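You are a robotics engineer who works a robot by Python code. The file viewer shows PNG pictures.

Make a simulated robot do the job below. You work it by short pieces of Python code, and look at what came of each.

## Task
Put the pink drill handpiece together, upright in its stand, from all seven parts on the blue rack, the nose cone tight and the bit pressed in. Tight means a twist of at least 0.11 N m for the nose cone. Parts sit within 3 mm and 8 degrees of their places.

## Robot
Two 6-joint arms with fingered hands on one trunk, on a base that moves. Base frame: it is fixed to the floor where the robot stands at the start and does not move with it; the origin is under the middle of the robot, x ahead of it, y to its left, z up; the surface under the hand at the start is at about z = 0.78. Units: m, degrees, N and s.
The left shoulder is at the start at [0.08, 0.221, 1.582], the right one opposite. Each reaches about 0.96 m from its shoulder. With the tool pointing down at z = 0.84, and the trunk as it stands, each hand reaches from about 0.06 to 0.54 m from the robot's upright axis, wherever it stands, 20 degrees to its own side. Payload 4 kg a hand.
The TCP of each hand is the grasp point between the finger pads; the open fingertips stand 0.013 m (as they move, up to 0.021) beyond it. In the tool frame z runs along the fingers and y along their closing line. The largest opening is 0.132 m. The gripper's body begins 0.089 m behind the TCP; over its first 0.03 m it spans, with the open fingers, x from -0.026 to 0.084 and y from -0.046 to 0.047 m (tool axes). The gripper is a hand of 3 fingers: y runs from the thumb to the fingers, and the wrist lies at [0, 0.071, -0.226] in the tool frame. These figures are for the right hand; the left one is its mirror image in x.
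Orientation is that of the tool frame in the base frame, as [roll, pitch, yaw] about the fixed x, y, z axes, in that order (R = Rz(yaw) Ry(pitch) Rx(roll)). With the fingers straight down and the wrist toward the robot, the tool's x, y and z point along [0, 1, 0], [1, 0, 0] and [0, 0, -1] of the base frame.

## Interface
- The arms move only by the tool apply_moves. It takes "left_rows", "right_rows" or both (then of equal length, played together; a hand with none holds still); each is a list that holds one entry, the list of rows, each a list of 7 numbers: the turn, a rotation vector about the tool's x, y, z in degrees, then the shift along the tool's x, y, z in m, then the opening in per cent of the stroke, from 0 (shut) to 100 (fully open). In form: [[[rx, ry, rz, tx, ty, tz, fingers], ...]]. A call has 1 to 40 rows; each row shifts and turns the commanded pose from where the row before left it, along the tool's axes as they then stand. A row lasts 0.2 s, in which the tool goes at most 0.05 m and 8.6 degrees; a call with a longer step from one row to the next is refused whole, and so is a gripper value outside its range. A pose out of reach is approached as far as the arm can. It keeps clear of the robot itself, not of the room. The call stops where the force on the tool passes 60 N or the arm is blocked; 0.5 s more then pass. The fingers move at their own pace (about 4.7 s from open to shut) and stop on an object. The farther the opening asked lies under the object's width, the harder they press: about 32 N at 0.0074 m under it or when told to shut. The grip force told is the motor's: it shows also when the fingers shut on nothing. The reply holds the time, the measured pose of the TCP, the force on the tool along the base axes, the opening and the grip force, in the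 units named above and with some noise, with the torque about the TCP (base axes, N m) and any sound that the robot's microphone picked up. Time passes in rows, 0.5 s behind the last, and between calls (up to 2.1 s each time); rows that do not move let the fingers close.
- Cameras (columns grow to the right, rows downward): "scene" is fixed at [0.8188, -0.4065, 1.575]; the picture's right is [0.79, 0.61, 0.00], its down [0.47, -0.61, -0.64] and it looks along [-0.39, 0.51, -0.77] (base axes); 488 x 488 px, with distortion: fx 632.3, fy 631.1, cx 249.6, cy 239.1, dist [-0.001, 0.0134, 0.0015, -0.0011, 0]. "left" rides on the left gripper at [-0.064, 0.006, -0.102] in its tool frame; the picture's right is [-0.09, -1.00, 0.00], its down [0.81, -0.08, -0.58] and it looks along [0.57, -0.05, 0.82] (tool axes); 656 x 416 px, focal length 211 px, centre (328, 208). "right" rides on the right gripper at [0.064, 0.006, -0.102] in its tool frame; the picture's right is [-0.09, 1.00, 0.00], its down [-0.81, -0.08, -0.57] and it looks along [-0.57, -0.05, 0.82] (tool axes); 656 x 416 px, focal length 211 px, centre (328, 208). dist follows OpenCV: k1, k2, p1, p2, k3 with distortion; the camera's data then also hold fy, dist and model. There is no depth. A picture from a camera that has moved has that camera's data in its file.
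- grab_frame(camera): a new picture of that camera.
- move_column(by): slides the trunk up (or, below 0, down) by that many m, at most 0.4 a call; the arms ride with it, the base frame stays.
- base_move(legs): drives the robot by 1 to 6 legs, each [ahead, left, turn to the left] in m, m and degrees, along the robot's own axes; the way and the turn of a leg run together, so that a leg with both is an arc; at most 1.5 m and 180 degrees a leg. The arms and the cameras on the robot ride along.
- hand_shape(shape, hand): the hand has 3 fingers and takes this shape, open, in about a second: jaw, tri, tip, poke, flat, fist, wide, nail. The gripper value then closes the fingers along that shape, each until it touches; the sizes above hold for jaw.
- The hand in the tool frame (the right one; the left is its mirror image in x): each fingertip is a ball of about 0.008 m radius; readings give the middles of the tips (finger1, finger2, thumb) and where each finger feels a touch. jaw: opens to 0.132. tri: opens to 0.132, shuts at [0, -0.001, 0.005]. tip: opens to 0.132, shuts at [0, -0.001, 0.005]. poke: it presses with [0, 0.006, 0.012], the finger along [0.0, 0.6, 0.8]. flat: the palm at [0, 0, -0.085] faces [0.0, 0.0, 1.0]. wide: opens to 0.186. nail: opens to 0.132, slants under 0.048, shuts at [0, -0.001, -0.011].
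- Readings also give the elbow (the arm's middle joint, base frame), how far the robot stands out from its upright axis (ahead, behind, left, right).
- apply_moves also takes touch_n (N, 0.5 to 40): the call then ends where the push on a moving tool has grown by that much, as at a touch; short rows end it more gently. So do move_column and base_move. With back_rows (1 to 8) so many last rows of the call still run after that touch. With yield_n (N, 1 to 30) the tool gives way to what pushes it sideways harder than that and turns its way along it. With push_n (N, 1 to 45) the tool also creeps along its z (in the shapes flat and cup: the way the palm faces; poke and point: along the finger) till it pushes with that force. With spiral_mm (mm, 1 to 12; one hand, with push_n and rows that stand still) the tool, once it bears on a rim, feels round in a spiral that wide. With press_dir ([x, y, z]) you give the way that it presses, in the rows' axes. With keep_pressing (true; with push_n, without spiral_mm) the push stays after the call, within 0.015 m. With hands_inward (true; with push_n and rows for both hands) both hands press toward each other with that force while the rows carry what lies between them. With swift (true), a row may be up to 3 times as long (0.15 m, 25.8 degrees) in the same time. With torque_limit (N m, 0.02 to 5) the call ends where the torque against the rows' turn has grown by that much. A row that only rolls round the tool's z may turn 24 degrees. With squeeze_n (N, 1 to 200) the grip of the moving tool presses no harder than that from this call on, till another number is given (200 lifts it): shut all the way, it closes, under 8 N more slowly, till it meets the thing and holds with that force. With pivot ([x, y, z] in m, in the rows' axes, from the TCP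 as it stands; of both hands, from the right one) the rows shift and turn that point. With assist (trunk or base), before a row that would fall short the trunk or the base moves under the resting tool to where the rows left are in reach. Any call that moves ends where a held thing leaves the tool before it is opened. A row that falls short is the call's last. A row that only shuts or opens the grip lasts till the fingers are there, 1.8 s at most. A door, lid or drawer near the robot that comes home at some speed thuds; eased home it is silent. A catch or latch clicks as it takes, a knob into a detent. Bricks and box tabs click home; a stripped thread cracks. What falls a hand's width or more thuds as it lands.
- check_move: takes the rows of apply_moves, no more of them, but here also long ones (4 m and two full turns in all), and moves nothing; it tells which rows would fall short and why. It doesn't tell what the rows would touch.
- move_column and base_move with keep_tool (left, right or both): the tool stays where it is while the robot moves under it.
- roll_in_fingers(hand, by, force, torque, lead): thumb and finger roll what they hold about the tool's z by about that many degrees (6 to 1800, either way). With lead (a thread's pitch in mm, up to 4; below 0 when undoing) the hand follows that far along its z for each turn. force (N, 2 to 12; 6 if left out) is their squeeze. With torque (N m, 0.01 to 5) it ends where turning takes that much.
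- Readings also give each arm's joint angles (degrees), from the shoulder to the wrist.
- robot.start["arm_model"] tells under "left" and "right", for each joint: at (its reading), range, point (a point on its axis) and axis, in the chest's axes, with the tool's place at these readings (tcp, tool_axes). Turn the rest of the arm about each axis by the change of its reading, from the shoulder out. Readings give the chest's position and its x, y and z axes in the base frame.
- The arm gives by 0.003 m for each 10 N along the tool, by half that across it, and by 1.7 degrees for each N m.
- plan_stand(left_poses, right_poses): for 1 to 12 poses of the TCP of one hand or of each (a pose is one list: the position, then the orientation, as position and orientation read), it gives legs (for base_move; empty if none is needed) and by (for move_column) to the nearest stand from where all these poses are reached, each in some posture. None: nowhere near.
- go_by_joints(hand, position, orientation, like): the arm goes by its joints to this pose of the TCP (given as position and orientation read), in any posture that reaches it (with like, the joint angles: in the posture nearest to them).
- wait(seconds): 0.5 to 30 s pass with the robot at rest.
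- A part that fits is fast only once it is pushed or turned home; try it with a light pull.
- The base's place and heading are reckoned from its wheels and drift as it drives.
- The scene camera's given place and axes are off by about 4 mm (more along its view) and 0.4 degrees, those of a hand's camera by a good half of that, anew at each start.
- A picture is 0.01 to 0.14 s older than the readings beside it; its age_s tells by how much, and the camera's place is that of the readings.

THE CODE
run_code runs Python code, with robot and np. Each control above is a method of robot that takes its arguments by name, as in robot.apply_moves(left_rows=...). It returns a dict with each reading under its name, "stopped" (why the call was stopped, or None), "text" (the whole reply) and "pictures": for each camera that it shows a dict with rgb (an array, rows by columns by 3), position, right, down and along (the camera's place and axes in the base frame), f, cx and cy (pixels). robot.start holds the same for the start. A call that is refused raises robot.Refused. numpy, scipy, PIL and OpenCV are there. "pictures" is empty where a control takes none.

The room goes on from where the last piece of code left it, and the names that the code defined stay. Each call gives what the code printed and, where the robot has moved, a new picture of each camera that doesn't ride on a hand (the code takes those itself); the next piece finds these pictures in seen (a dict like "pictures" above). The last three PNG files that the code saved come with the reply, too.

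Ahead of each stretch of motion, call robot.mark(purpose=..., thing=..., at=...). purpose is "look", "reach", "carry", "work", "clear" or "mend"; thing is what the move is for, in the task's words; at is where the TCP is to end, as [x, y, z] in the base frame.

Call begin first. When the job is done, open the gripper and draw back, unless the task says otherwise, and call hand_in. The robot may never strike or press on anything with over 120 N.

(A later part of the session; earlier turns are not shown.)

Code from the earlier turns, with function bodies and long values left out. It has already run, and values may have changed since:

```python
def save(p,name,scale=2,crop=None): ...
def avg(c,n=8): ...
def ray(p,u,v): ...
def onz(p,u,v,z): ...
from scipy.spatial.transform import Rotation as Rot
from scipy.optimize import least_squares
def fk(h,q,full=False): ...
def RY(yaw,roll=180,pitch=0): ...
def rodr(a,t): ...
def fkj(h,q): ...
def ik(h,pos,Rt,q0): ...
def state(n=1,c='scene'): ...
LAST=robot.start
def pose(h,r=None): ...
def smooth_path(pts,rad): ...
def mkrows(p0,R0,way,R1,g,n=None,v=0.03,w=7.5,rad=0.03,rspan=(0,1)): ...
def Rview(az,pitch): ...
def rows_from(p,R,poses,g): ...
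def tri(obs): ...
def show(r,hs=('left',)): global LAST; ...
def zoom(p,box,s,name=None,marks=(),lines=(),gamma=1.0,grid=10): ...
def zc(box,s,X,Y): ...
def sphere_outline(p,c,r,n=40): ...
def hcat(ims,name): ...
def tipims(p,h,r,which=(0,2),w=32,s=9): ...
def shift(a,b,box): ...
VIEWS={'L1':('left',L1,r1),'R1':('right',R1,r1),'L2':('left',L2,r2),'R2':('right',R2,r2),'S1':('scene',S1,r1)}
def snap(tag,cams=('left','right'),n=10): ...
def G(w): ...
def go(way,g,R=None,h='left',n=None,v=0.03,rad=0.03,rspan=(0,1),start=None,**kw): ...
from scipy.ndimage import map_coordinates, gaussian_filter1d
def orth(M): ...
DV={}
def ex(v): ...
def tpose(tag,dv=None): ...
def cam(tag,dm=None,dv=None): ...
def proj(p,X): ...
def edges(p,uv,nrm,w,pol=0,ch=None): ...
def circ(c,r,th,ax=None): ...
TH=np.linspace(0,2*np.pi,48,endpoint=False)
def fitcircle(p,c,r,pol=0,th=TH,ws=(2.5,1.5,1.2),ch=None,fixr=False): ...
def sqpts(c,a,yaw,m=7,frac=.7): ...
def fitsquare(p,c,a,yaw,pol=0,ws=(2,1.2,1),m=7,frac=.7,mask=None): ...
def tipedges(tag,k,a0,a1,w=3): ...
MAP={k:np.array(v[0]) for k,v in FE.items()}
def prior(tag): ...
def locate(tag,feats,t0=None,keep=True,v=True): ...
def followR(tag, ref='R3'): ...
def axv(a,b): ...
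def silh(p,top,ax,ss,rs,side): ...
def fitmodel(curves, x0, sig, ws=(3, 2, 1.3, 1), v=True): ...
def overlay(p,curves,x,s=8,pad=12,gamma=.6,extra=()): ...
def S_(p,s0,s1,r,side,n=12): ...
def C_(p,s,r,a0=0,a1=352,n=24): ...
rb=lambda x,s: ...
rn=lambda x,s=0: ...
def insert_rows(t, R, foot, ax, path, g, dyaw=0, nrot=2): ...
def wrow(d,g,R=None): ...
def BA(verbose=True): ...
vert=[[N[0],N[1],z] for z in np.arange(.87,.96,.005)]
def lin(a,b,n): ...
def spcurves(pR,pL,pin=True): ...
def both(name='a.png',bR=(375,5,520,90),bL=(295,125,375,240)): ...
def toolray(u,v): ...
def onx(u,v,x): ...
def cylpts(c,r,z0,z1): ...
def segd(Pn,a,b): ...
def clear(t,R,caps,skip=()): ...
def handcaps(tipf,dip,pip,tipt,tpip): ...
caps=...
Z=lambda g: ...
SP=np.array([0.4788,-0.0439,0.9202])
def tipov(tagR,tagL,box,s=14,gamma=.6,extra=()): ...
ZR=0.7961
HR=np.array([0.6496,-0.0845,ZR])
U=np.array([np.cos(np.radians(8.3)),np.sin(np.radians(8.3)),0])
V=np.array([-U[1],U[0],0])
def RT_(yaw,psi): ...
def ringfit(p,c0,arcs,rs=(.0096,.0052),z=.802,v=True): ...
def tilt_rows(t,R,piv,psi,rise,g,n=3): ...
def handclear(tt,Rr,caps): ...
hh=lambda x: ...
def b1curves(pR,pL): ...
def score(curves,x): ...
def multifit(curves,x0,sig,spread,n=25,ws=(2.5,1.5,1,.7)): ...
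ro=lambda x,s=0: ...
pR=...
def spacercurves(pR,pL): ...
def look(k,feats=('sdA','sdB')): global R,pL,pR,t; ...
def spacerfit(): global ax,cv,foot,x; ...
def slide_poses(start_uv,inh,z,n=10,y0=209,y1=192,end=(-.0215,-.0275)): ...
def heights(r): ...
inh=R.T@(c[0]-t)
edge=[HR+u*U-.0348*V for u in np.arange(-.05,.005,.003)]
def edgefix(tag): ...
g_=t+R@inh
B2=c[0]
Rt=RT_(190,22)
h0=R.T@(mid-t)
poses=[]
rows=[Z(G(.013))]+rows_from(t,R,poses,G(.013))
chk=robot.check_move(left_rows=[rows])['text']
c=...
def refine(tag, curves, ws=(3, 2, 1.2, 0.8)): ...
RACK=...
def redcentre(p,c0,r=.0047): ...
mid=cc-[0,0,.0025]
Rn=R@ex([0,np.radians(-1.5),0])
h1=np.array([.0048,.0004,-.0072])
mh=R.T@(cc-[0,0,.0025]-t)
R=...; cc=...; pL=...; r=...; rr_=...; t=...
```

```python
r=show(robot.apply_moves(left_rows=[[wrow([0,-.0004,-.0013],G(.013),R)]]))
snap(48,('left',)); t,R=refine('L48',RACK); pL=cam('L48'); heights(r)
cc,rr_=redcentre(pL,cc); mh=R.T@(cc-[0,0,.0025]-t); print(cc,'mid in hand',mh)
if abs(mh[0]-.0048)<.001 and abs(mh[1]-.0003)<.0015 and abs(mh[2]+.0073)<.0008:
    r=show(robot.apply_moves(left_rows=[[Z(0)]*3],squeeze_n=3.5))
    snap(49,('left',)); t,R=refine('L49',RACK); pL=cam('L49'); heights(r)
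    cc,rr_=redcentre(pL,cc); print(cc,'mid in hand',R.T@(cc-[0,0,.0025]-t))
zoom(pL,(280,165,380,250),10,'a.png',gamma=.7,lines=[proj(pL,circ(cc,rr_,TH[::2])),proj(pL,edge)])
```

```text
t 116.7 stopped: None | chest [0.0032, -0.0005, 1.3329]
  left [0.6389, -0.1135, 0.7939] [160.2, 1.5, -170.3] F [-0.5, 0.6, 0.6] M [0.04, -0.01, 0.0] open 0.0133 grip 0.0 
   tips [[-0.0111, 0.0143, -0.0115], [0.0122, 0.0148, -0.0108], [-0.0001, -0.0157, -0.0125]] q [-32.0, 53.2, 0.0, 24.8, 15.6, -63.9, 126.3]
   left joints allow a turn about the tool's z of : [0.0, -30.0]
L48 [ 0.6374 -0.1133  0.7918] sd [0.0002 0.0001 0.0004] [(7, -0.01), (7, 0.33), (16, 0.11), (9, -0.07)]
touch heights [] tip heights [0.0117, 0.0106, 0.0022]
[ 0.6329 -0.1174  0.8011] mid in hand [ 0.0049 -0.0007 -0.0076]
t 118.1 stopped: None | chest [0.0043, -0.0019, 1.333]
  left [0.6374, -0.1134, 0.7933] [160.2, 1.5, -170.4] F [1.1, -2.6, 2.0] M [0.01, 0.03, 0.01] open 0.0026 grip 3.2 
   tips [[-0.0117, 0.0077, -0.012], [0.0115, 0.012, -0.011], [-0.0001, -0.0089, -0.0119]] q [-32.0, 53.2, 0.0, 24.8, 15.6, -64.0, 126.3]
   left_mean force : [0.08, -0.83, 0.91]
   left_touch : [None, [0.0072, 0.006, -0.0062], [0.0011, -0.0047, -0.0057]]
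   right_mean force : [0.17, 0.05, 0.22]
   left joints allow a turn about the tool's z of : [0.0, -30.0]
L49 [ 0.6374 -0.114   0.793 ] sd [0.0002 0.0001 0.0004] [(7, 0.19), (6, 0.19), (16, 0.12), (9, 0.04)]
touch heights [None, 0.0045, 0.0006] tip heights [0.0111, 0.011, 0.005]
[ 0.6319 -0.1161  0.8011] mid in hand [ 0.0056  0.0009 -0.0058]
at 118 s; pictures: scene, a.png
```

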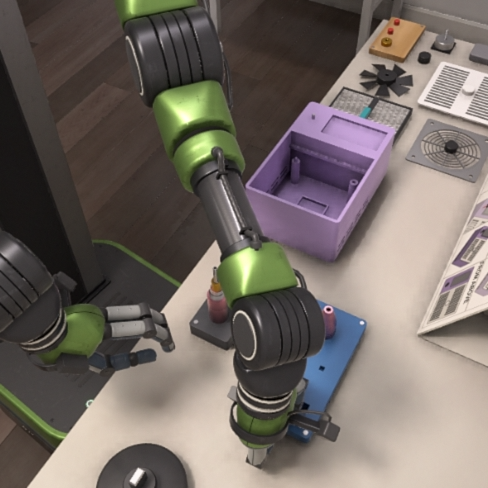

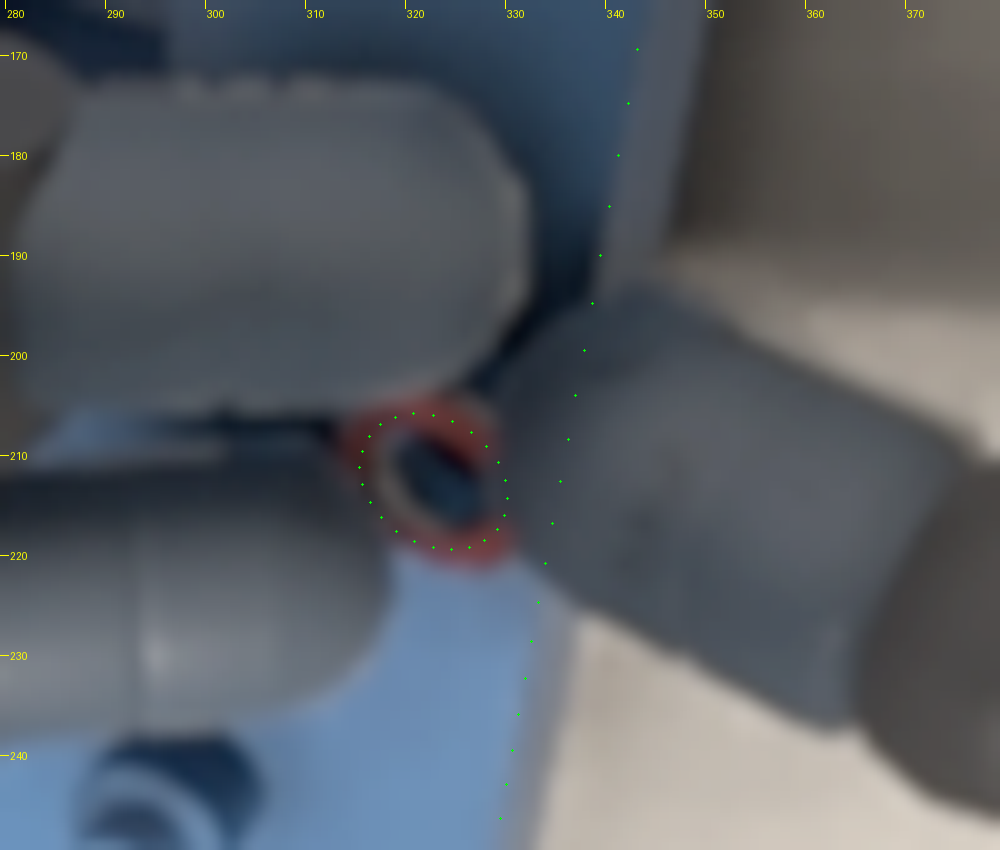

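```python
from scipy.optimize import minimize
def redpose(p,c0,r=.0047,a0=(0,0)):
    a=p['rgb'].astype(float); red=(a[...,0]-a[...,1])/(a.sum(-1)+30)
    f=lambda y:-np.sqrt(np.clip(map_coordinates(red,proj(p,circ([y[0]/1000,y[1]/1000,c0[2]],r,TH,axv(y[2]/5,y[3]/5)))[:,::-1].T,order=1),0,1)+.002).mean()
    y0=np.array([c0[0]*1000,c0[1]*1000,a0[0]*5,a0[1]*5]); s=minimize(f,y0,method='Nelder-Mead',options=dict(initial_simplex=y0+np.vstack([np.zeros(4),np.eye(4)*.5]),xatol=1e-3,fatol=1e-6)); y=s.x
    return np.array([y[0]/1000,y[1]/1000,c0[2]]),axv(y[2]/5,y[3]/5),s.fun
VIEWS['L49']=('left',avg('left',30),VIEWS['L49'][2]); t,R=refine('L49',RACK+[sqpts(HR,.0175,8.3,7,.7)[0][:7]]); pL=cam('L49')
ims=[]
for tag in ('L48','L49'):
    p=cam(tag); t_,R_=tpose(tag); c_,a_,f_=redpose(p,onz(p,324 if tag=='L48' else 322.5,212,.8011 if tag=='L48' else .802)); print(tag,c_,a_,np.degrees(np.arccos(a_[2])),'in tool',R_.T@(c_-t_),R_.T@a_)
    ims.append(zoom(p,(305,192,345,230),20,gamma=.55,lines=[proj(p,circ(c_,.0047,TH[::2],a_)),proj(p,circ(c_,.0064,TH,a_))],grid=5))
hcat(ims,'a.png'); heights(LAST)
```

```text
L49 [ 0.6373 -0.114   0.793 ] sd [0.0002 0.0001 0.0003] [(7, 0.11), (7, 0.17), (16, 0.12), (10, 0.17), (7, 0.02)]
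L48 [ 0.6329 -0.1174  0.8011] [ 0.0049 -0.0361  0.9993] 2.085274571579462 in tool [ 0.0049  0.0001 -0.0099] [-0.0244  0.3045 -0.9522]
L49 [ 0.6323 -0.1161  0.802 ] [-0.2311  0.2569  0.9384] 20.21799989661715 in tool [ 0.0051  0.002  -0.009 ] [ 0.1601  0.594  -0.7884]
touch heights [None, 0.0045, 0.0006] tip heights [0.0111, 0.011, 0.005]
at 118 s; pictures: a.png
```

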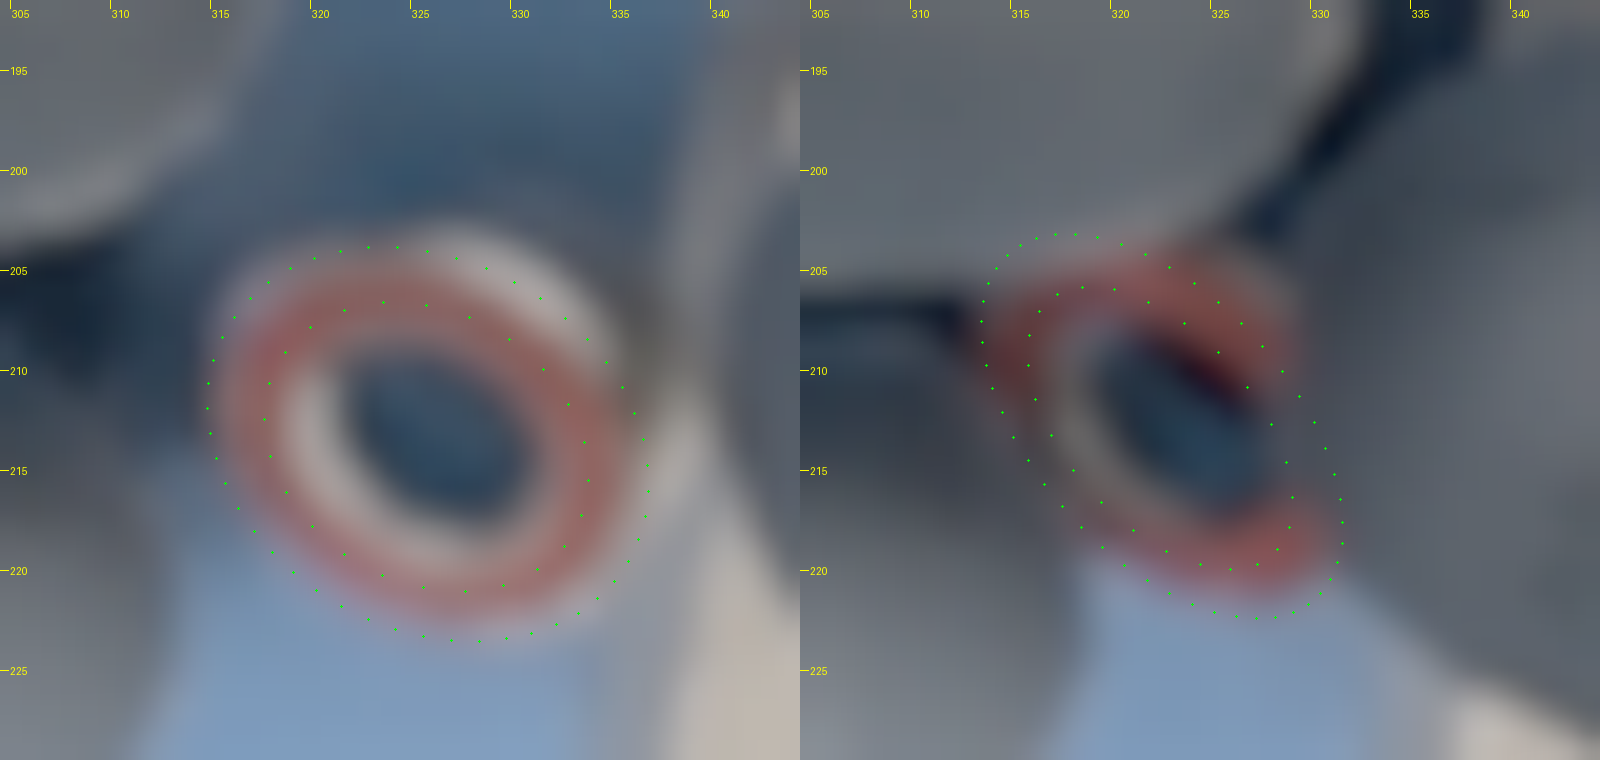

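```python
robot.mark(purpose='mend',thing='small bearing, tilted in the pinch',at=[*map(float,t+[0,-.001,-.0025])])
r=show(robot.apply_moves(left_rows=[[Z(G(.0125))]]))
RACK2=RACK+[sqpts(HR,.0175,8.3,7,.7)[0][:7]]
def b2look(k,zc=.8011):
    global t,R,pL,cc,aa,mh
    snap(k,('left',),16); t,R=refine(f'L{k}',RACK2); pL=cam(f'L{k}'); heights(LAST)
    cc,_=redcentre(pL,onz(pL,324,212,zc)); cc,aa,_=redpose(pL,cc); mh=R.T@(cc-aa*.0025-t)
    print('centre',cc,'normal',aa,'mid in hand',mh,'v',(cc-HR)@V)
    zoom(pL,(290,180,370,240),12,'a.png',gamma=.6,lines=[proj(pL,circ(cc,.0047,TH[::2],aa)),proj(pL,edge)])
b2look(50)
```

```text
t 119.4 stopped: None | chest [0.0044, -0.0016, 1.333]
  left [0.6371, -0.1126, 0.7918] [160.2, 1.5, -170.3] F [0.0, -0.8, -0.2] M [0.01, 0.04, -0.01] open 0.0124 grip 0.1 
   tips [[-0.0115, 0.0138, -0.012], [0.0119, 0.0155, -0.0102], [-0.0006, -0.0151, -0.0128]] q [-32.0, 53.1, 0.0, 24.9, 15.6, -63.9, 126.3]
   left_mean force : [0.09, -1.13, 1.4]
   right_mean force : [-0.11, -0.07, -0.18]
   left joints allow a turn about the tool's z of : [0.0, -30.0]
L50 [ 0.6371 -0.1127  0.7915] sd [0.0002 0.0001 0.0004] [(7, 0.05), (7, 0.25), (16, 0.1), (8, 0.03), (7, 0.04)]
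touch heights [] tip heights [0.0117, 0.0099, 0.0023]
centre [ 0.632  -0.1153  0.8011] normal [-0.0203 -0.0327  0.9993] mid in hand [ 0.0052  0.0009 -0.0074] v -0.027936563203991422
at 119 s; pictures: scene, a.png
```

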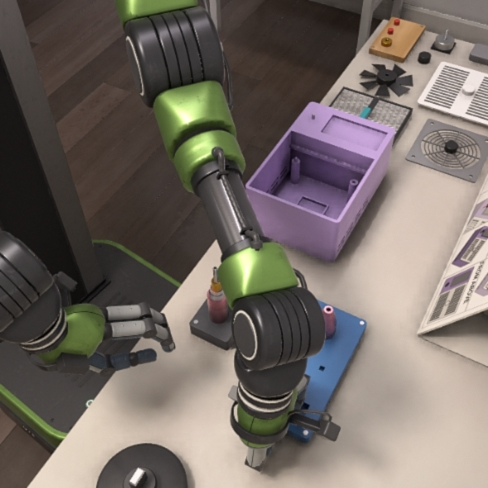

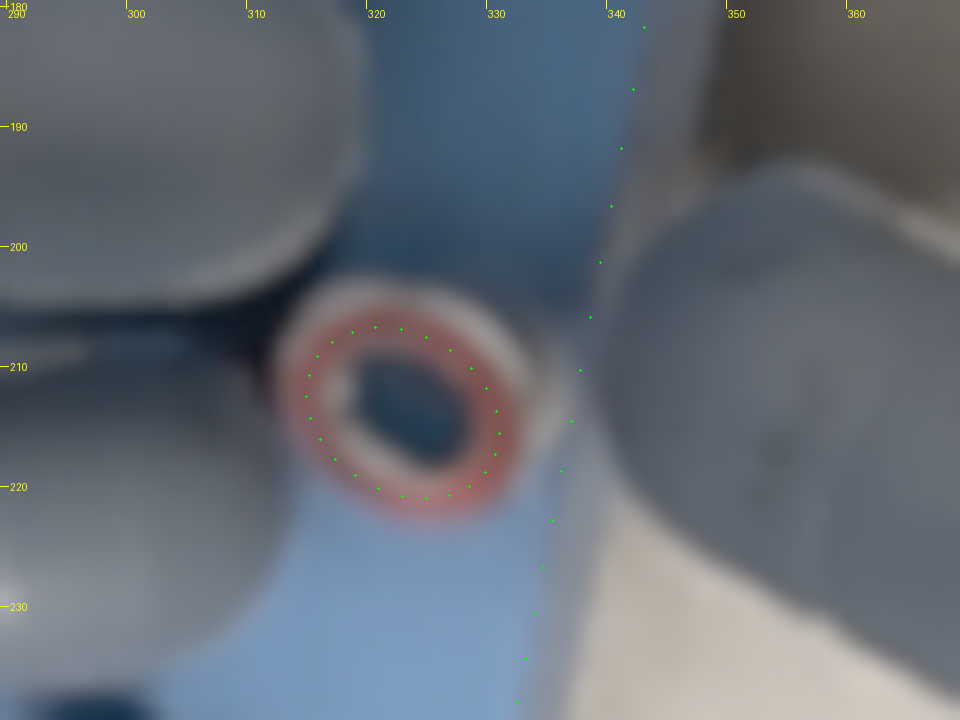

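```python
r=show(robot.apply_moves(left_rows=[[wrow(-.0017*V+.0002*U+[0,0,-.0003],G(.0125),R)]*2]))
b2look(51)
def closedpred(): 
    for nm,k in dict(thumb=(0,-.0105,-.012),nail=(.007,.0062,-.0052),f2=(.0117,.0115,-.0108)).items(): X=t+R@k; print(nm,'v',round((X-HR)@V,4),'h',round(X[2]-ZR,4))
closedpred()
```

```text
t 120.3 stopped: None | chest [0.0045, -0.0017, 1.333]
  left [0.6397, -0.1152, 0.7908] [160.1, 1.5, -170.4] F [0.7, 0.5, 0.1] M [0.02, 0.02, 0.01] open 0.0122 grip 0.2 
   tips [[-0.0119, 0.0134, -0.0105], [0.0119, 0.0155, -0.0102], [-0.0006, -0.0151, -0.0128]] q [-32.1, 55.2, 0.0, 20.6, 15.8, -61.8, 125.8]
   left joints allow a turn about the tool's z of : [0.0, -30.0]
L51 [ 0.6382 -0.1157  0.7911] sd [0.0002 0.0001 0.0004] [(8, 0.01), (6, 0.17), (16, 0.13), (8, -0.17), (7, 0.05)]
touch heights [] tip heights [0.0097, 0.0095, 0.0019]
centre [ 0.6335 -0.1177  0.8011] normal [-0.0019 -0.0238  0.9997] mid in hand [ 0.0048  0.0015 -0.0076] v -0.030564082984265634
thumb v -0.0432 h 0.0027
nail v -0.0253 h 0.0018
f2 v -0.0223 h 0.0087
at 120 s; pictures: scene, a.png
```

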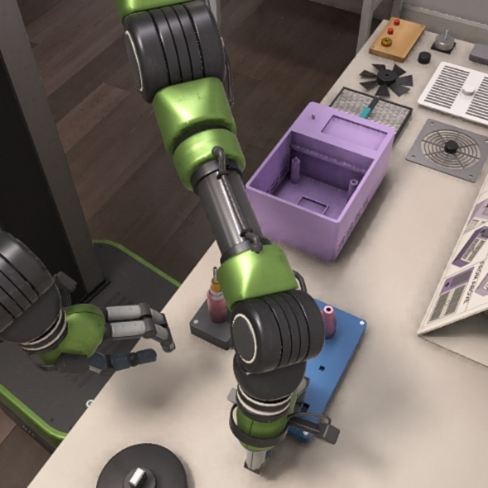

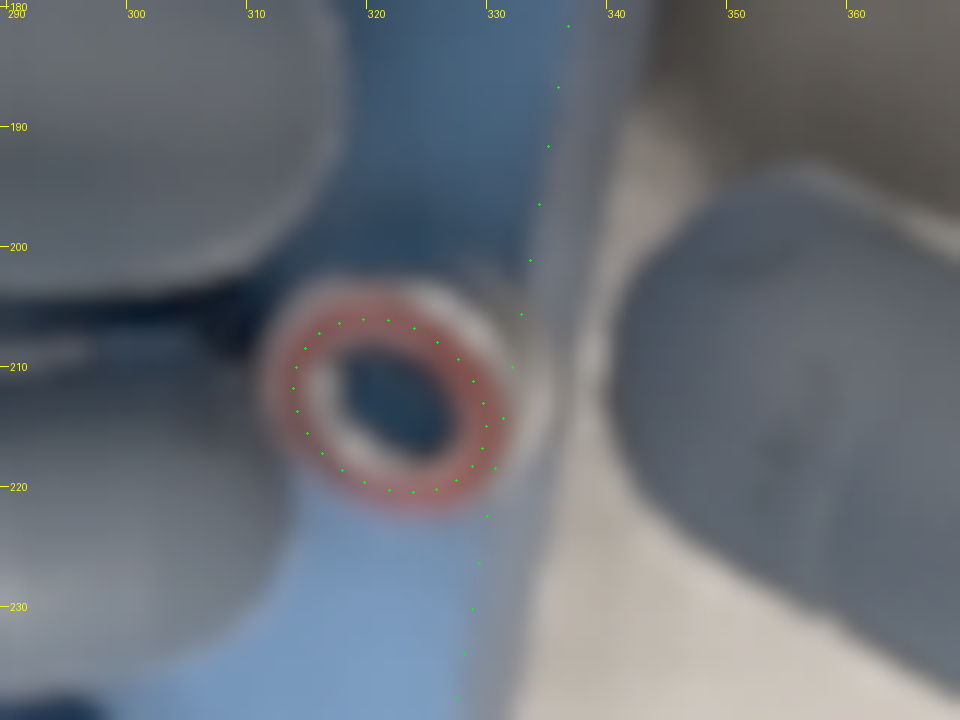

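```python
r=show(robot.apply_moves(left_rows=[[Z(0)]*3],squeeze_n=3.5))
b2look(52)
```

```text
t 121.7 stopped: None | chest [0.0042, -0.0016, 1.333]
  left [0.6398, -0.1153, 0.7913] [160.2, 1.5, -170.3] F [-0.1, -0.9, 1.9] M [-0.03, 0.02, -0.02] open 0.0043 grip 3.5 
   tips [[-0.0114, 0.0068, -0.0116], [0.012, 0.0121, -0.0115], [-0.0004, -0.0105, -0.0114]] q [-32.1, 55.3, 0.0, 20.6, 15.8, -61.8, 125.8]
   left_mean force : [-0.14, 0.02, 0.77]
   left_touch : [None, [0.0092, 0.0066, -0.0083], [0.0047, -0.0056, -0.0098]]
   right_mean force : [-0.05, -0.21, 0.01]
   left joints allow a turn about the tool's z of : [0.0, -30.0]
L52 [ 0.6383 -0.116   0.7916] sd [0.0002 0.0001 0.0003] [(8, 0.11), (7, 0.14), (16, 0.15), (11, -0.01), (7, 0.02)]
touch heights [None, 0.0053, 0.0027] tip heights [0.009, 0.0101, 0.0027]
centre [ 0.6336 -0.1183  0.8011] normal [-0.1004  0.1054  0.9893] mid in hand [ 0.0046  0.0007 -0.0073] v -0.03111727972227723
at 122 s; pictures: scene, a.png
```

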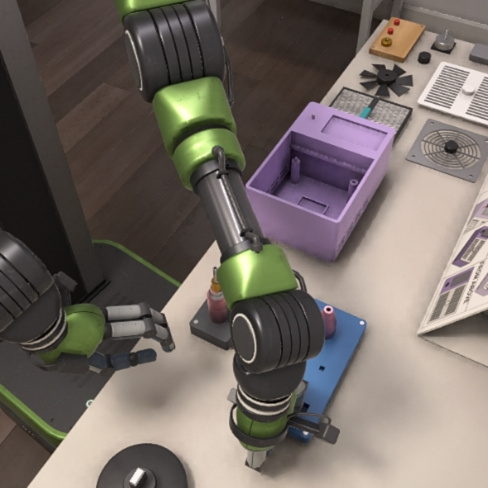

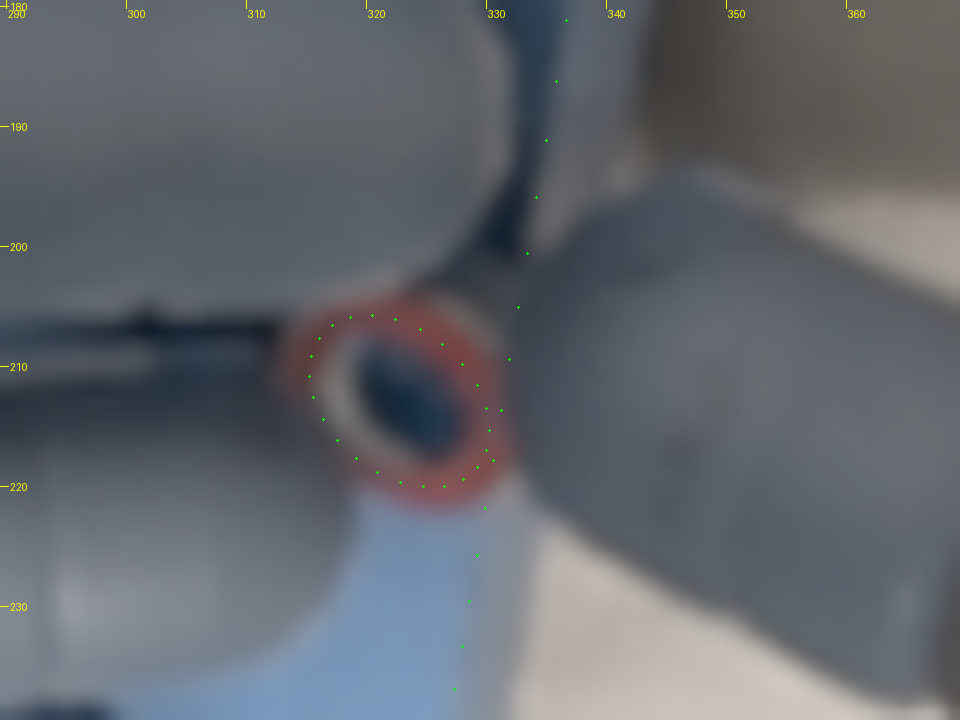

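```python
top_h=R.T@(cc-t); ax_h=R.T@aa; print(top_h,ax_h)
robot.mark(purpose='carry',thing='small bearing onto the spindle',at=[0.483,-0.042,0.888])
r=show(robot.apply_moves(left_rows=[[wrow([0,0,.0012],0,R)]*2]))
snap(53,('left',),16); t,R=refine('L53',RACK2); pL=cam('L53'); heights(r)
a=R@ax_h; cc,aa,_=redpose(pL,t+R@top_h,a0=a[:2]); print(cc,R.T@(cc-t),R.T@aa)
zoom(pL,(290,180,370,240),12,'a.png',gamma=.6,lines=[proj(pL,circ(cc,.0047,TH[::2],aa)),proj(pL,edge)])
```

```text
[ 0.0047  0.0019 -0.0095] [ 0.0559  0.4485 -0.892 ]
t 122.8 stopped: None | chest [0.0045, -0.0017, 1.333]
  left [0.6386, -0.1156, 0.7936] [160.2, 1.5, -170.3] F [0.5, -1.3, -0.4] M [-0.04, 0.0, 0.01] open 0.0033 grip 3.4 
   tips [[-0.0114, 0.0068, -0.0116], [0.0125, 0.0105, -0.0098], [0.0002, -0.0098, -0.0123]] q [-32.1, 54.0, 0.0, 23.6, 15.6, -63.5, 126.3]
   left_touch : [None, [0.0065, 0.0057, -0.0034], [0.0024, -0.0045, -0.008]]
   left joints allow a turn about the tool's z of : [0.0, -30.0]
L53 [ 0.6382 -0.1156  0.7939] sd [0.0002 0.0001 0.0003] [(7, 0.11), (6, 0.1), (16, 0.12), (13, 0.07), (7, 0.03)]
touch heights [None, 0.0028, 0.0038] tip heights [0.0113, 0.0103, 0.0061]
[ 0.634  -0.1178  0.8034] [ 0.0043  0.0019 -0.0095] [ 0.3283  0.4596 -0.8252]
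at 123 s; pictures: scene, a.png
```

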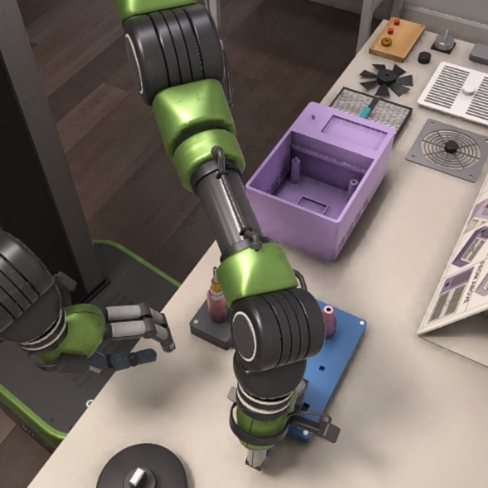

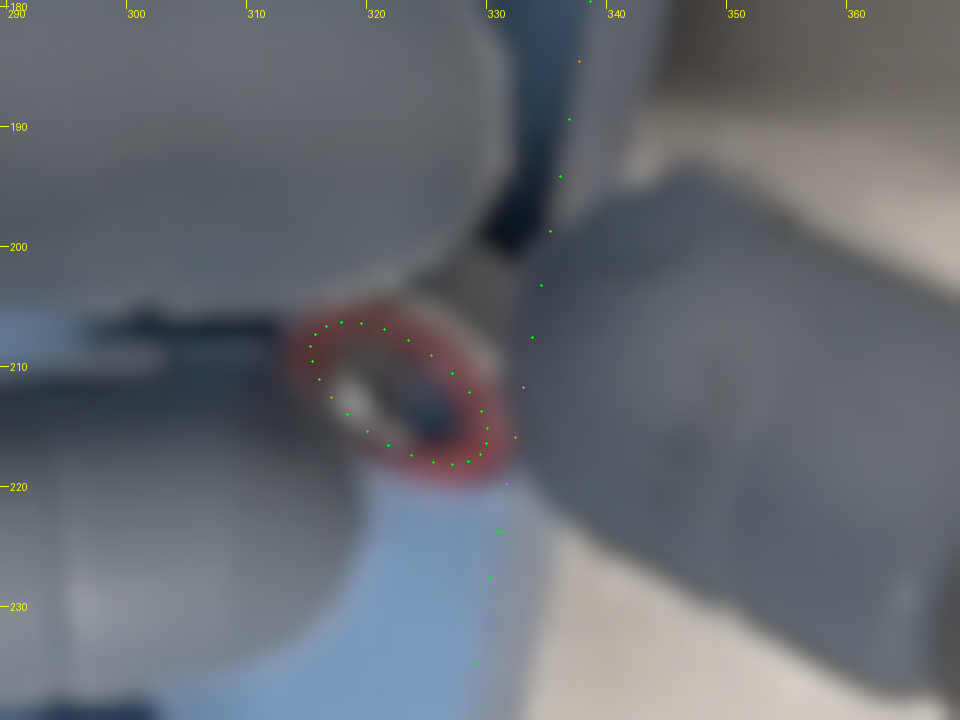

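```python
top_h=R.T@(cc-t)+np.array([.6,-.03,.8])*.001; ax_h=R.T@aa
def heldlook(k,curves=None):
    global t,R,pL,cc,aa,top_h,ax_h
    snap(k,('left',),16); t,R=refine(f'L{k}',curves or RACK2); pL=cam(f'L{k}'); heights(LAST)
    a=R@ax_h; cc,aa,_=redpose(pL,t+R@top_h,a0=a[:2]/a[2]); print(cc,'top in hand',R.T@(cc-t),'normal',R.T@aa,'before',top_h,ax_h)
    zoom(pL,(290,180,370,240),12,'a.png',gamma=.6,lines=[proj(pL,circ(cc,.0047,TH[::2],aa))])
    ok=np.linalg.norm(R.T@(cc-t)-top_h)<.0006 and np.linalg.norm(R.T@aa-ax_h)<.1 and LAST['left_grip_force']>2
    top_h=R.T@(cc-t); ax_h=R.T@aa; return ok
r=show(robot.apply_moves(left_rows=[[wrow([0,0.0003,.0011],0,R)]*2]))
print(heldlook(54))
```

```text
t 123.6 stopped: None | chest [0.0044, -0.0016, 1.333]
  left [0.6381, -0.1157, 0.7948] [160.2, 1.5, -170.3] F [0.2, 0.0, -0.5] M [-0.01, -0.05, 0.03] open 0.0033 grip 3.4 
   tips [[-0.0114, 0.0068, -0.0116], [0.0125, 0.0105, -0.0098], [0.0002, -0.0098, -0.0123]] q [-32.1, 53.4, 0.0, 25.0, 15.5, -64.3, 126.6]
   left_touch : [None, [0.0068, 0.0058, -0.005], [0.0024, -0.005, -0.0083]]
   left joints allow a turn about the tool's z of : [0.0, -30.0]
L54 [ 0.6375 -0.1155  0.7952] sd [0.0002 0.0001 0.0003] [(7, 0.05), (7, 0.15), (16, 0.12), (14, 0.09), (7, 0.05)]
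touch heights [None, 0.0056, 0.0052] tip heights [0.0126, 0.0116, 0.0074]
[ 0.6328 -0.1175  0.8039] top in hand [ 0.0047  0.0018 -0.0087] normal [ 0.3061  0.4921 -0.8149] before [ 0.0049  0.0019 -0.0087] [ 0.3283  0.4596 -0.8252]
True
at 124 s; pictures: scene, a.png
```

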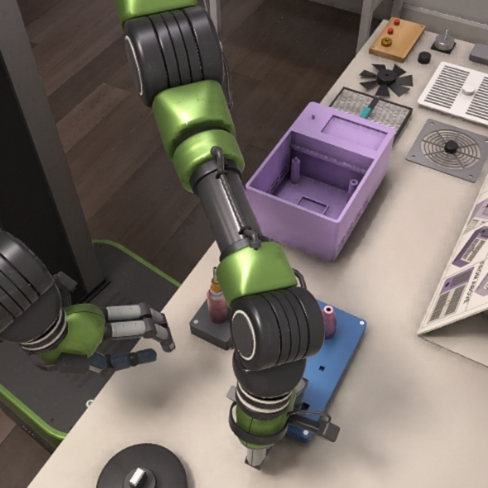

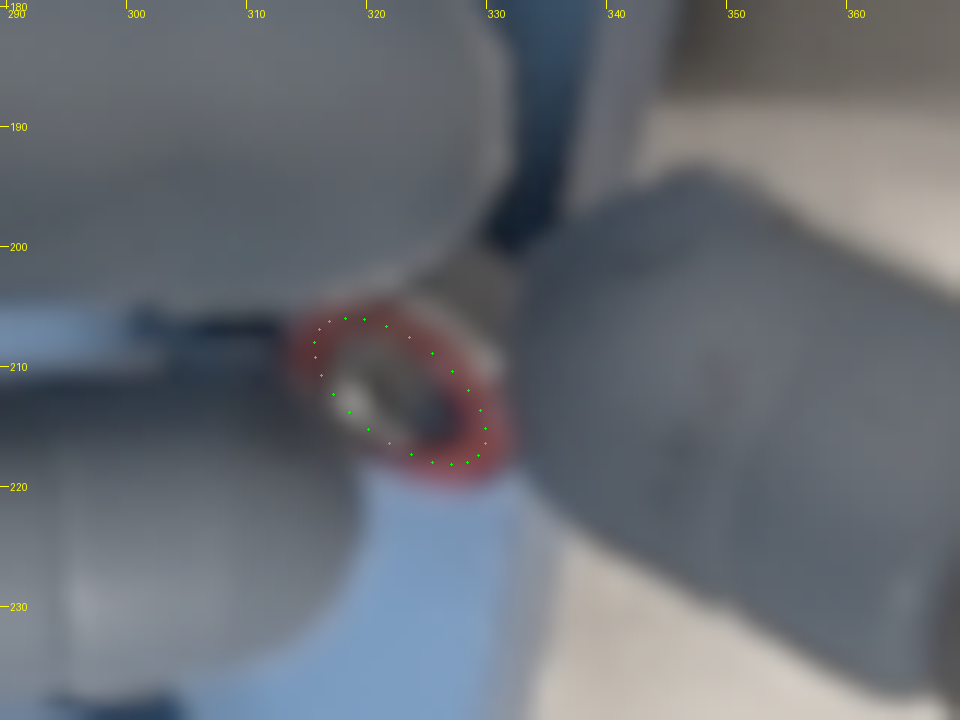

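```python
go([t+[0,0.001,.009],t+[-.006,.018,.014]],0,R=R,start=(t,R),n=5,rad=.004)
print(heldlook(55))
def level(yaw,axh,k=1.):
    R0=RY(yaw); a=R0@axh; w=np.cross(a,[0,0,1.]); w*=np.arcsin(np.linalg.norm(w))/np.linalg.norm(w); return ex(k*w)@R0
for yaw in (195,205,215,225,235):
    Rr=level(yaw,ax_h); tt=np.array([*SP[:2],.94])-Rr@top_h; q,e,s=ik('left',tt-[.0065,-.001,1.33],Rr,LAST['left_joint angles']); print(yaw,q.round(0),round(e,4),round(handclear(tt-[0,0,.03],Rr,caps),3))
```

```text
t 126.0 stopped: None | chest [0.0044, -0.0015, 1.333]
  left [0.6316, -0.0981, 0.8114] [160.2, 1.5, -170.3] F [-0.1, 0.3, -0.2] M [-0.01, -0.02, 0.02] open 0.0035 grip 3.8 
   tips [[-0.0114, 0.0068, -0.0116], [0.0125, 0.0105, -0.0098], [0.0002, -0.0098, -0.0123]] q [-31.1, 46.1, 0.0, 41.8, 14.8, -73.6, 128.2]
   left_touch : [None, [0.0072, 0.0065, -0.0041], [0.0025, -0.005, -0.0096]]
   left joints allow a turn about the tool's z of : [20.0, -40.0]
L55 [ 0.6312 -0.0985  0.8115] sd [0.0002 0.0001 0.0004] [(2, 0.61), (3, -0.01), (16, -0.07), (8, -0.2), (7, -0.08)]
touch heights [None, 0.0212, 0.0226] tip heights [0.0289, 0.0278, 0.0236]
[ 0.6264 -0.1008  0.8202] top in hand [ 0.0049  0.0017 -0.0088] normal [ 0.2411  0.5134 -0.8236] before [ 0.0047  0.0018 -0.0087] [ 0.3061  0.4921 -0.8149]
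True
195 [ -32.   33.    0.   84.   18. -115.  151.] 0.0147 0.025
205 [ -31.   32.    0.   84.   18. -115.  159.] 0.0022 0.035
215 [ -30.   31.    0.   86.   17. -114.  167.] 0.0 0.048
225 [ -28.   30.    0.   87.   17. -112.  172.] 0.0153 0.061
235 [ -27.   29.    0.   89.   15. -111.  172.] 0.0536 0.071
at 126 s; pictures: scene, a.png
```

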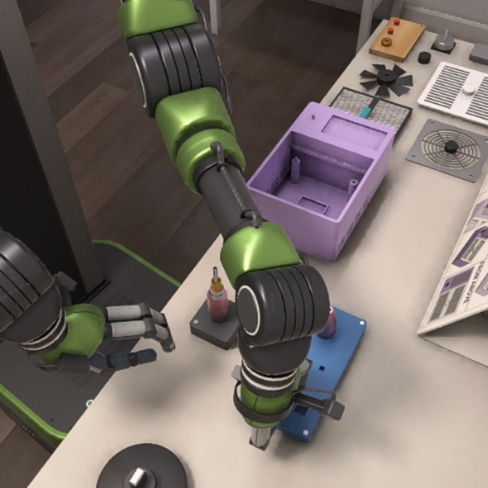

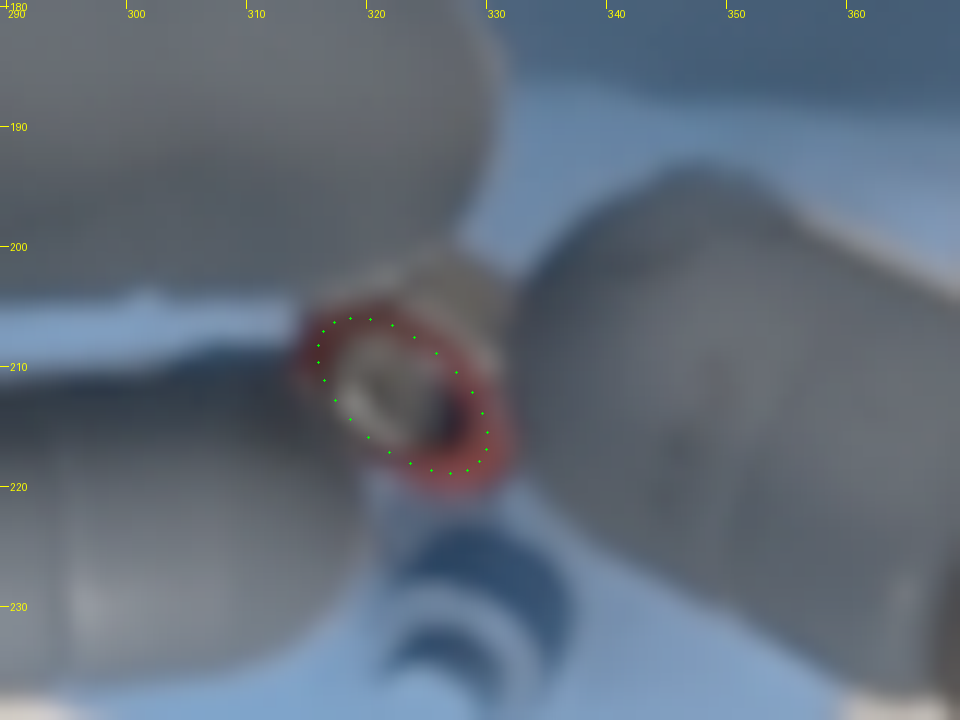

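```python
r=show(robot.move_column(by=0.07,keep_tool='right'),('left','right'))
assert r['stopped'] is None and r['left_grip_force']>2
t,R=pose('left'); ax_h=np.array([.27,.5,-.822]); ax_h/=np.linalg.norm(ax_h)
Rp=level(207,ax_h); tg=np.array([*SP[:2],.939])-Rp@top_h
rows=mkrows(t,R,[[.56,-.062,tg[2]+.014],[tg[0],tg[1],tg[2]+.01],tg],Rp,0,n=14,rad=.04,rspan=(0,.85))
chk=robot.check_move(left_rows=[rows])['text']; print(chk)
if chk.startswith('every'):
    show(robot.apply_moves(left_rows=[rows])); print(tg)
    look(56); save(pL,'b.png',2)
    hcat([zoom(pR,(480,0,570,70),9,gamma=.7,lines=[proj(pR,vert)]),zoom(pL,(300,150,385,235),8,gamma=.7,lines=[proj(pL,vert)])],'a.png')
```

```text
t 127.7 stopped: None | chest [0.003, -0.001, 1.4028]
  left [0.6316, -0.0997, 0.881] [160.2, 1.5, -170.3] F [0.4, -0.2, -0.4] M [0.0, -0.02, -0.01] open 0.0035 grip 4.1 
   tips [[-0.0114, 0.0068, -0.0116], [0.0125, 0.0105, -0.0098], [0.0002, -0.0098, -0.0123]] q [-31.1, 46.1, 0.0, 41.7, 14.8, -73.6, 128.2]
  right [0.4754, -0.1608, 0.881] [129.8, 0.0, 147.1] F [0.4, -0.2, 0.0] M [0.02, -0.02, 0.05] open 0.0193 grip 0.0 
   tips [[0.0112, 0.018, 0.0043], [-0.0116, 0.0179, 0.0057], [0.0001, -0.0183, 0.0043]] q [8.1, -7.6, 0.0, 112.9, 9.3, -100.8, -63.2]
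   left_touch : [None, [0.0062, 0.0058, -0.0039], [0.0036, -0.0049, -0.0084]]
every row is in reach
left fingertips at the last pose, as now bent (base frame): [[0.493, -0.03, 0.939], [0.471, -0.039, 0.946], [0.489, -0.05, 0.934]]
t 131.1 stopped: None | chest [0.0026, -0.0008, 1.4029]
  left [0.4811, -0.0383, 0.9291] [148.8, -15.8, -148.8] F [-0.4, 1.3, 0.3] M [-0.03, 0.02, 0.0] open 0.0035 grip 3.4 
   tips [[-0.0114, 0.0068, -0.0116], [0.0125, 0.0105, -0.0098], [0.0002, -0.0098, -0.0123]] q [-29.7, 28.8, 0.0, 77.3, 18.5, -105.2, 157.1]
   left_touch : [None, [0.0071, 0.0064, -0.0037], [0.0023, -0.0053, -0.0091]]
   left joints allow a turn about the tool's z of : [30.0, -20.0]
[ 0.4793 -0.04    0.9296]
R56 shift [[0.35, -0.14], [-0.0, -0.17], [0.13, -0.18]]
L56 pose [ 0.4799 -0.0379  0.9299] [ 148.69  -15.73 -148.76] vs readings [-0.0004  0.0011  0.    ] {'sdA': [-0.07, 0.01], 'sdB': [-0.02, -0.07]}
at 131 s; pictures: scene, b.png, a.png
```

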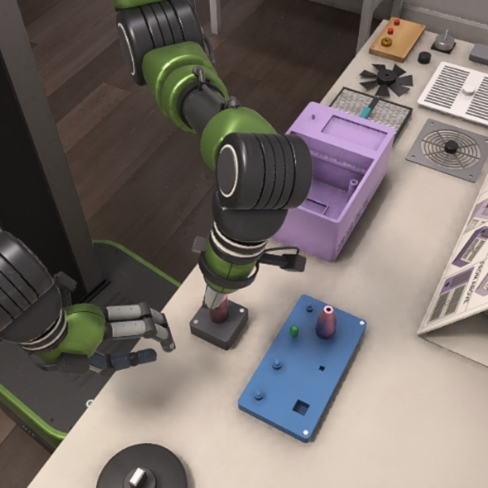

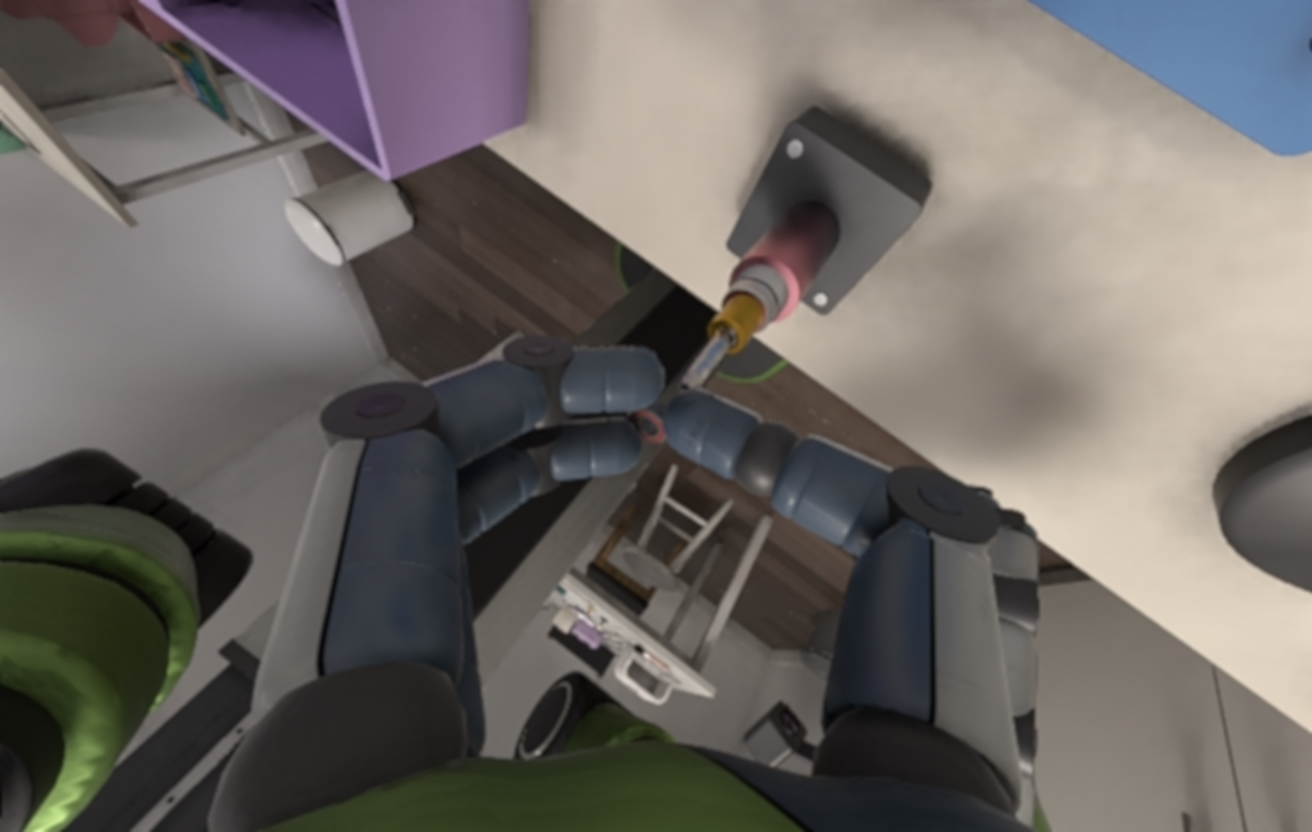

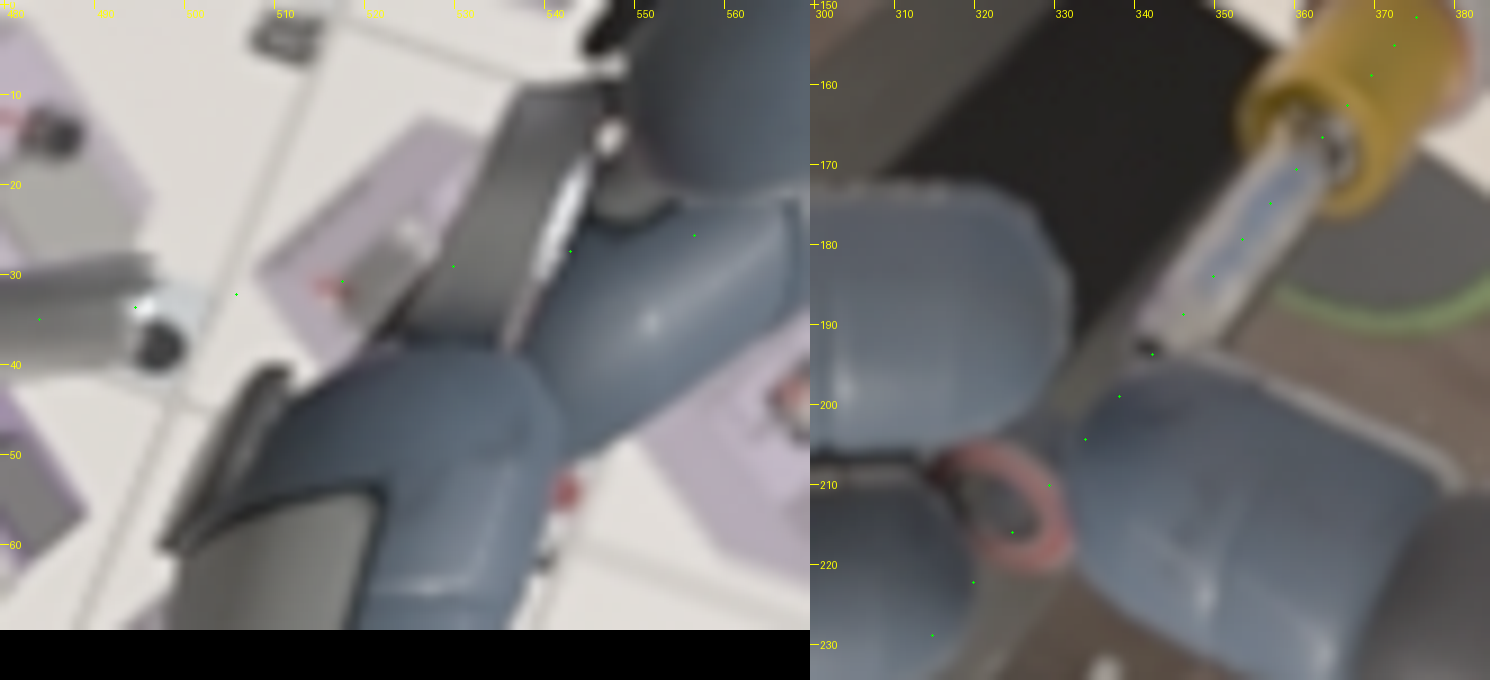

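```python
def redpts(p,c_,a_,r=.0047,n=24):
    a=p['rgb'].astype(float); red=(a[...,0]-a[...,1])/(a.sum(-1)+30); th=np.linspace(0,2*np.pi,n,endpoint=False); rs=np.linspace(r-.0018,r+.0018,19); out=[]
    Vv=np.array([proj(p,circ(c_,q,th,a_)) for q in rs]); val=map_coordinates(red,[Vv[...,1],Vv[...,0]],order=3)
    for i in range(n):
        w=np.clip(val[:,i]-.6*val[:,i].max(),0,None)
        if val[:,i].max()>.035: out.append((th[i],(Vv[:,i]*w[:,None]).sum(0)/w.sum()))
    return out
def b2fit(x0,ws=(2.5,1.5,1,.7),a1=300):
    x=np.array(x0,float); sig=np.array([.002,.002,.002,.12,.12,.0004,.0002])
    cv=[C_(pR,hh,ro,170,a1,14),C_(pR,0,ro,215,a1-10,10),S_(pR,.0007,.003,ro,-1,6)]
    for w in ws:
        E=[]
        for p,f in cv:
            uv=proj(p,f(x)); tg_=np.gradient(uv,axis=0); n=np.c_[tg_[:,1],-tg_[:,0]]; n/=np.linalg.norm(n,axis=1)[:,None]; e,ok,st=edges(p,uv,n,w); E.append((e,n,ok))
        rp=redpts(pL,x[:3],axv(*x[3:5])); th=np.array([q[0] for q in rp]); ee=np.array([q[1] for q in rp])
        tg_=proj(pL,circ(x[:3],.0047,th+.01,axv(*x[3:5])))-proj(pL,circ(x[:3],.0047,th-.01,axv(*x[3:5]))); nn=np.c_[tg_[:,1],-tg_[:,0]]; nn/=np.linalg.norm(nn,axis=1)[:,None]
        def res(y): return [np.sum((proj(p,f(y))-e)*n,1)[ok] for (p,f),(e,n,ok) in zip(cv,E)]+[np.sum((proj(pL,circ(y[:3],.0047,th,axv(*y[3:5])))-ee)*nn,1)]
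        s=least_squares(lambda y:np.concatenate([q/.4 for q in res(y)]+[(y-x0)/sig]),x,loss='soft_l1',x_scale=sig); x=s.x
    print('b2',x,[(len(q),round(float(q.mean()),2),round(float(q.std()),2)) for q in res(x) if len(q)])
    return x,cv+[C_(pL,0,.0047),C_(pL,hh,ro,-40,60,8)]
def spfit():
    cv=[S_(pR,.003,.022,.00295,-1),S_(pR,.003,.022,.00295,1),S_(pL,.005,.02,.00295,1),S_(pL,.005,.02,.00295,-1)]
    return fitmodel(cv,[*SP,0,0],[.001,.001,1e-5,.02,.02],ws=(1.5,1,.8)),cv
c0=tri([(pL,323,212.3),(pR,541,24)]); print(c0,t+R@top_h)
x,cv=b2fit([*c0[0],.05,0,.0045,.0064]); xs,cs=spfit()
ax=axv(*x[3:5]); foot=x[:3]-ax*x[5]; print('tilt',np.degrees(x[3:5]),'foot',foot,'spindle',xs[:3])
hcat([overlay(pR,cv,x,9,10,extra=[f(xs) for p,f in cs if p is pR]),overlay(pL,cv,x,10,8,extra=[f(xs) for p,f in cs if p is pL])],'a.png')
```

```text
(array([ 0.4785, -0.0418,  0.9387]), array([0., 0.])) [ 0.4794 -0.0418  0.9393]
b2 [ 0.4793 -0.042   0.9395  0.0943 -0.0414  0.0053  0.0066] [(12, 0.04, 0.28), (9, -0.05, 0.25), (6, 0.04, 0.09), (21, -0.09, 0.21)]
fit [ 0.4793 -0.0439  0.9202 -0.0039 -0.0054] 
  sd [0.0002 0.0002 0.     0.0134 0.0158] [(12, -0.07), (12, 0.13), (12, -0.3), (12, 0.3)]
tilt [ 5.4027 -2.3718] foot [ 0.4788 -0.0417  0.9343] spindle [ 0.4793 -0.0439  0.9202]
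at 131 s; pictures: a.png
```

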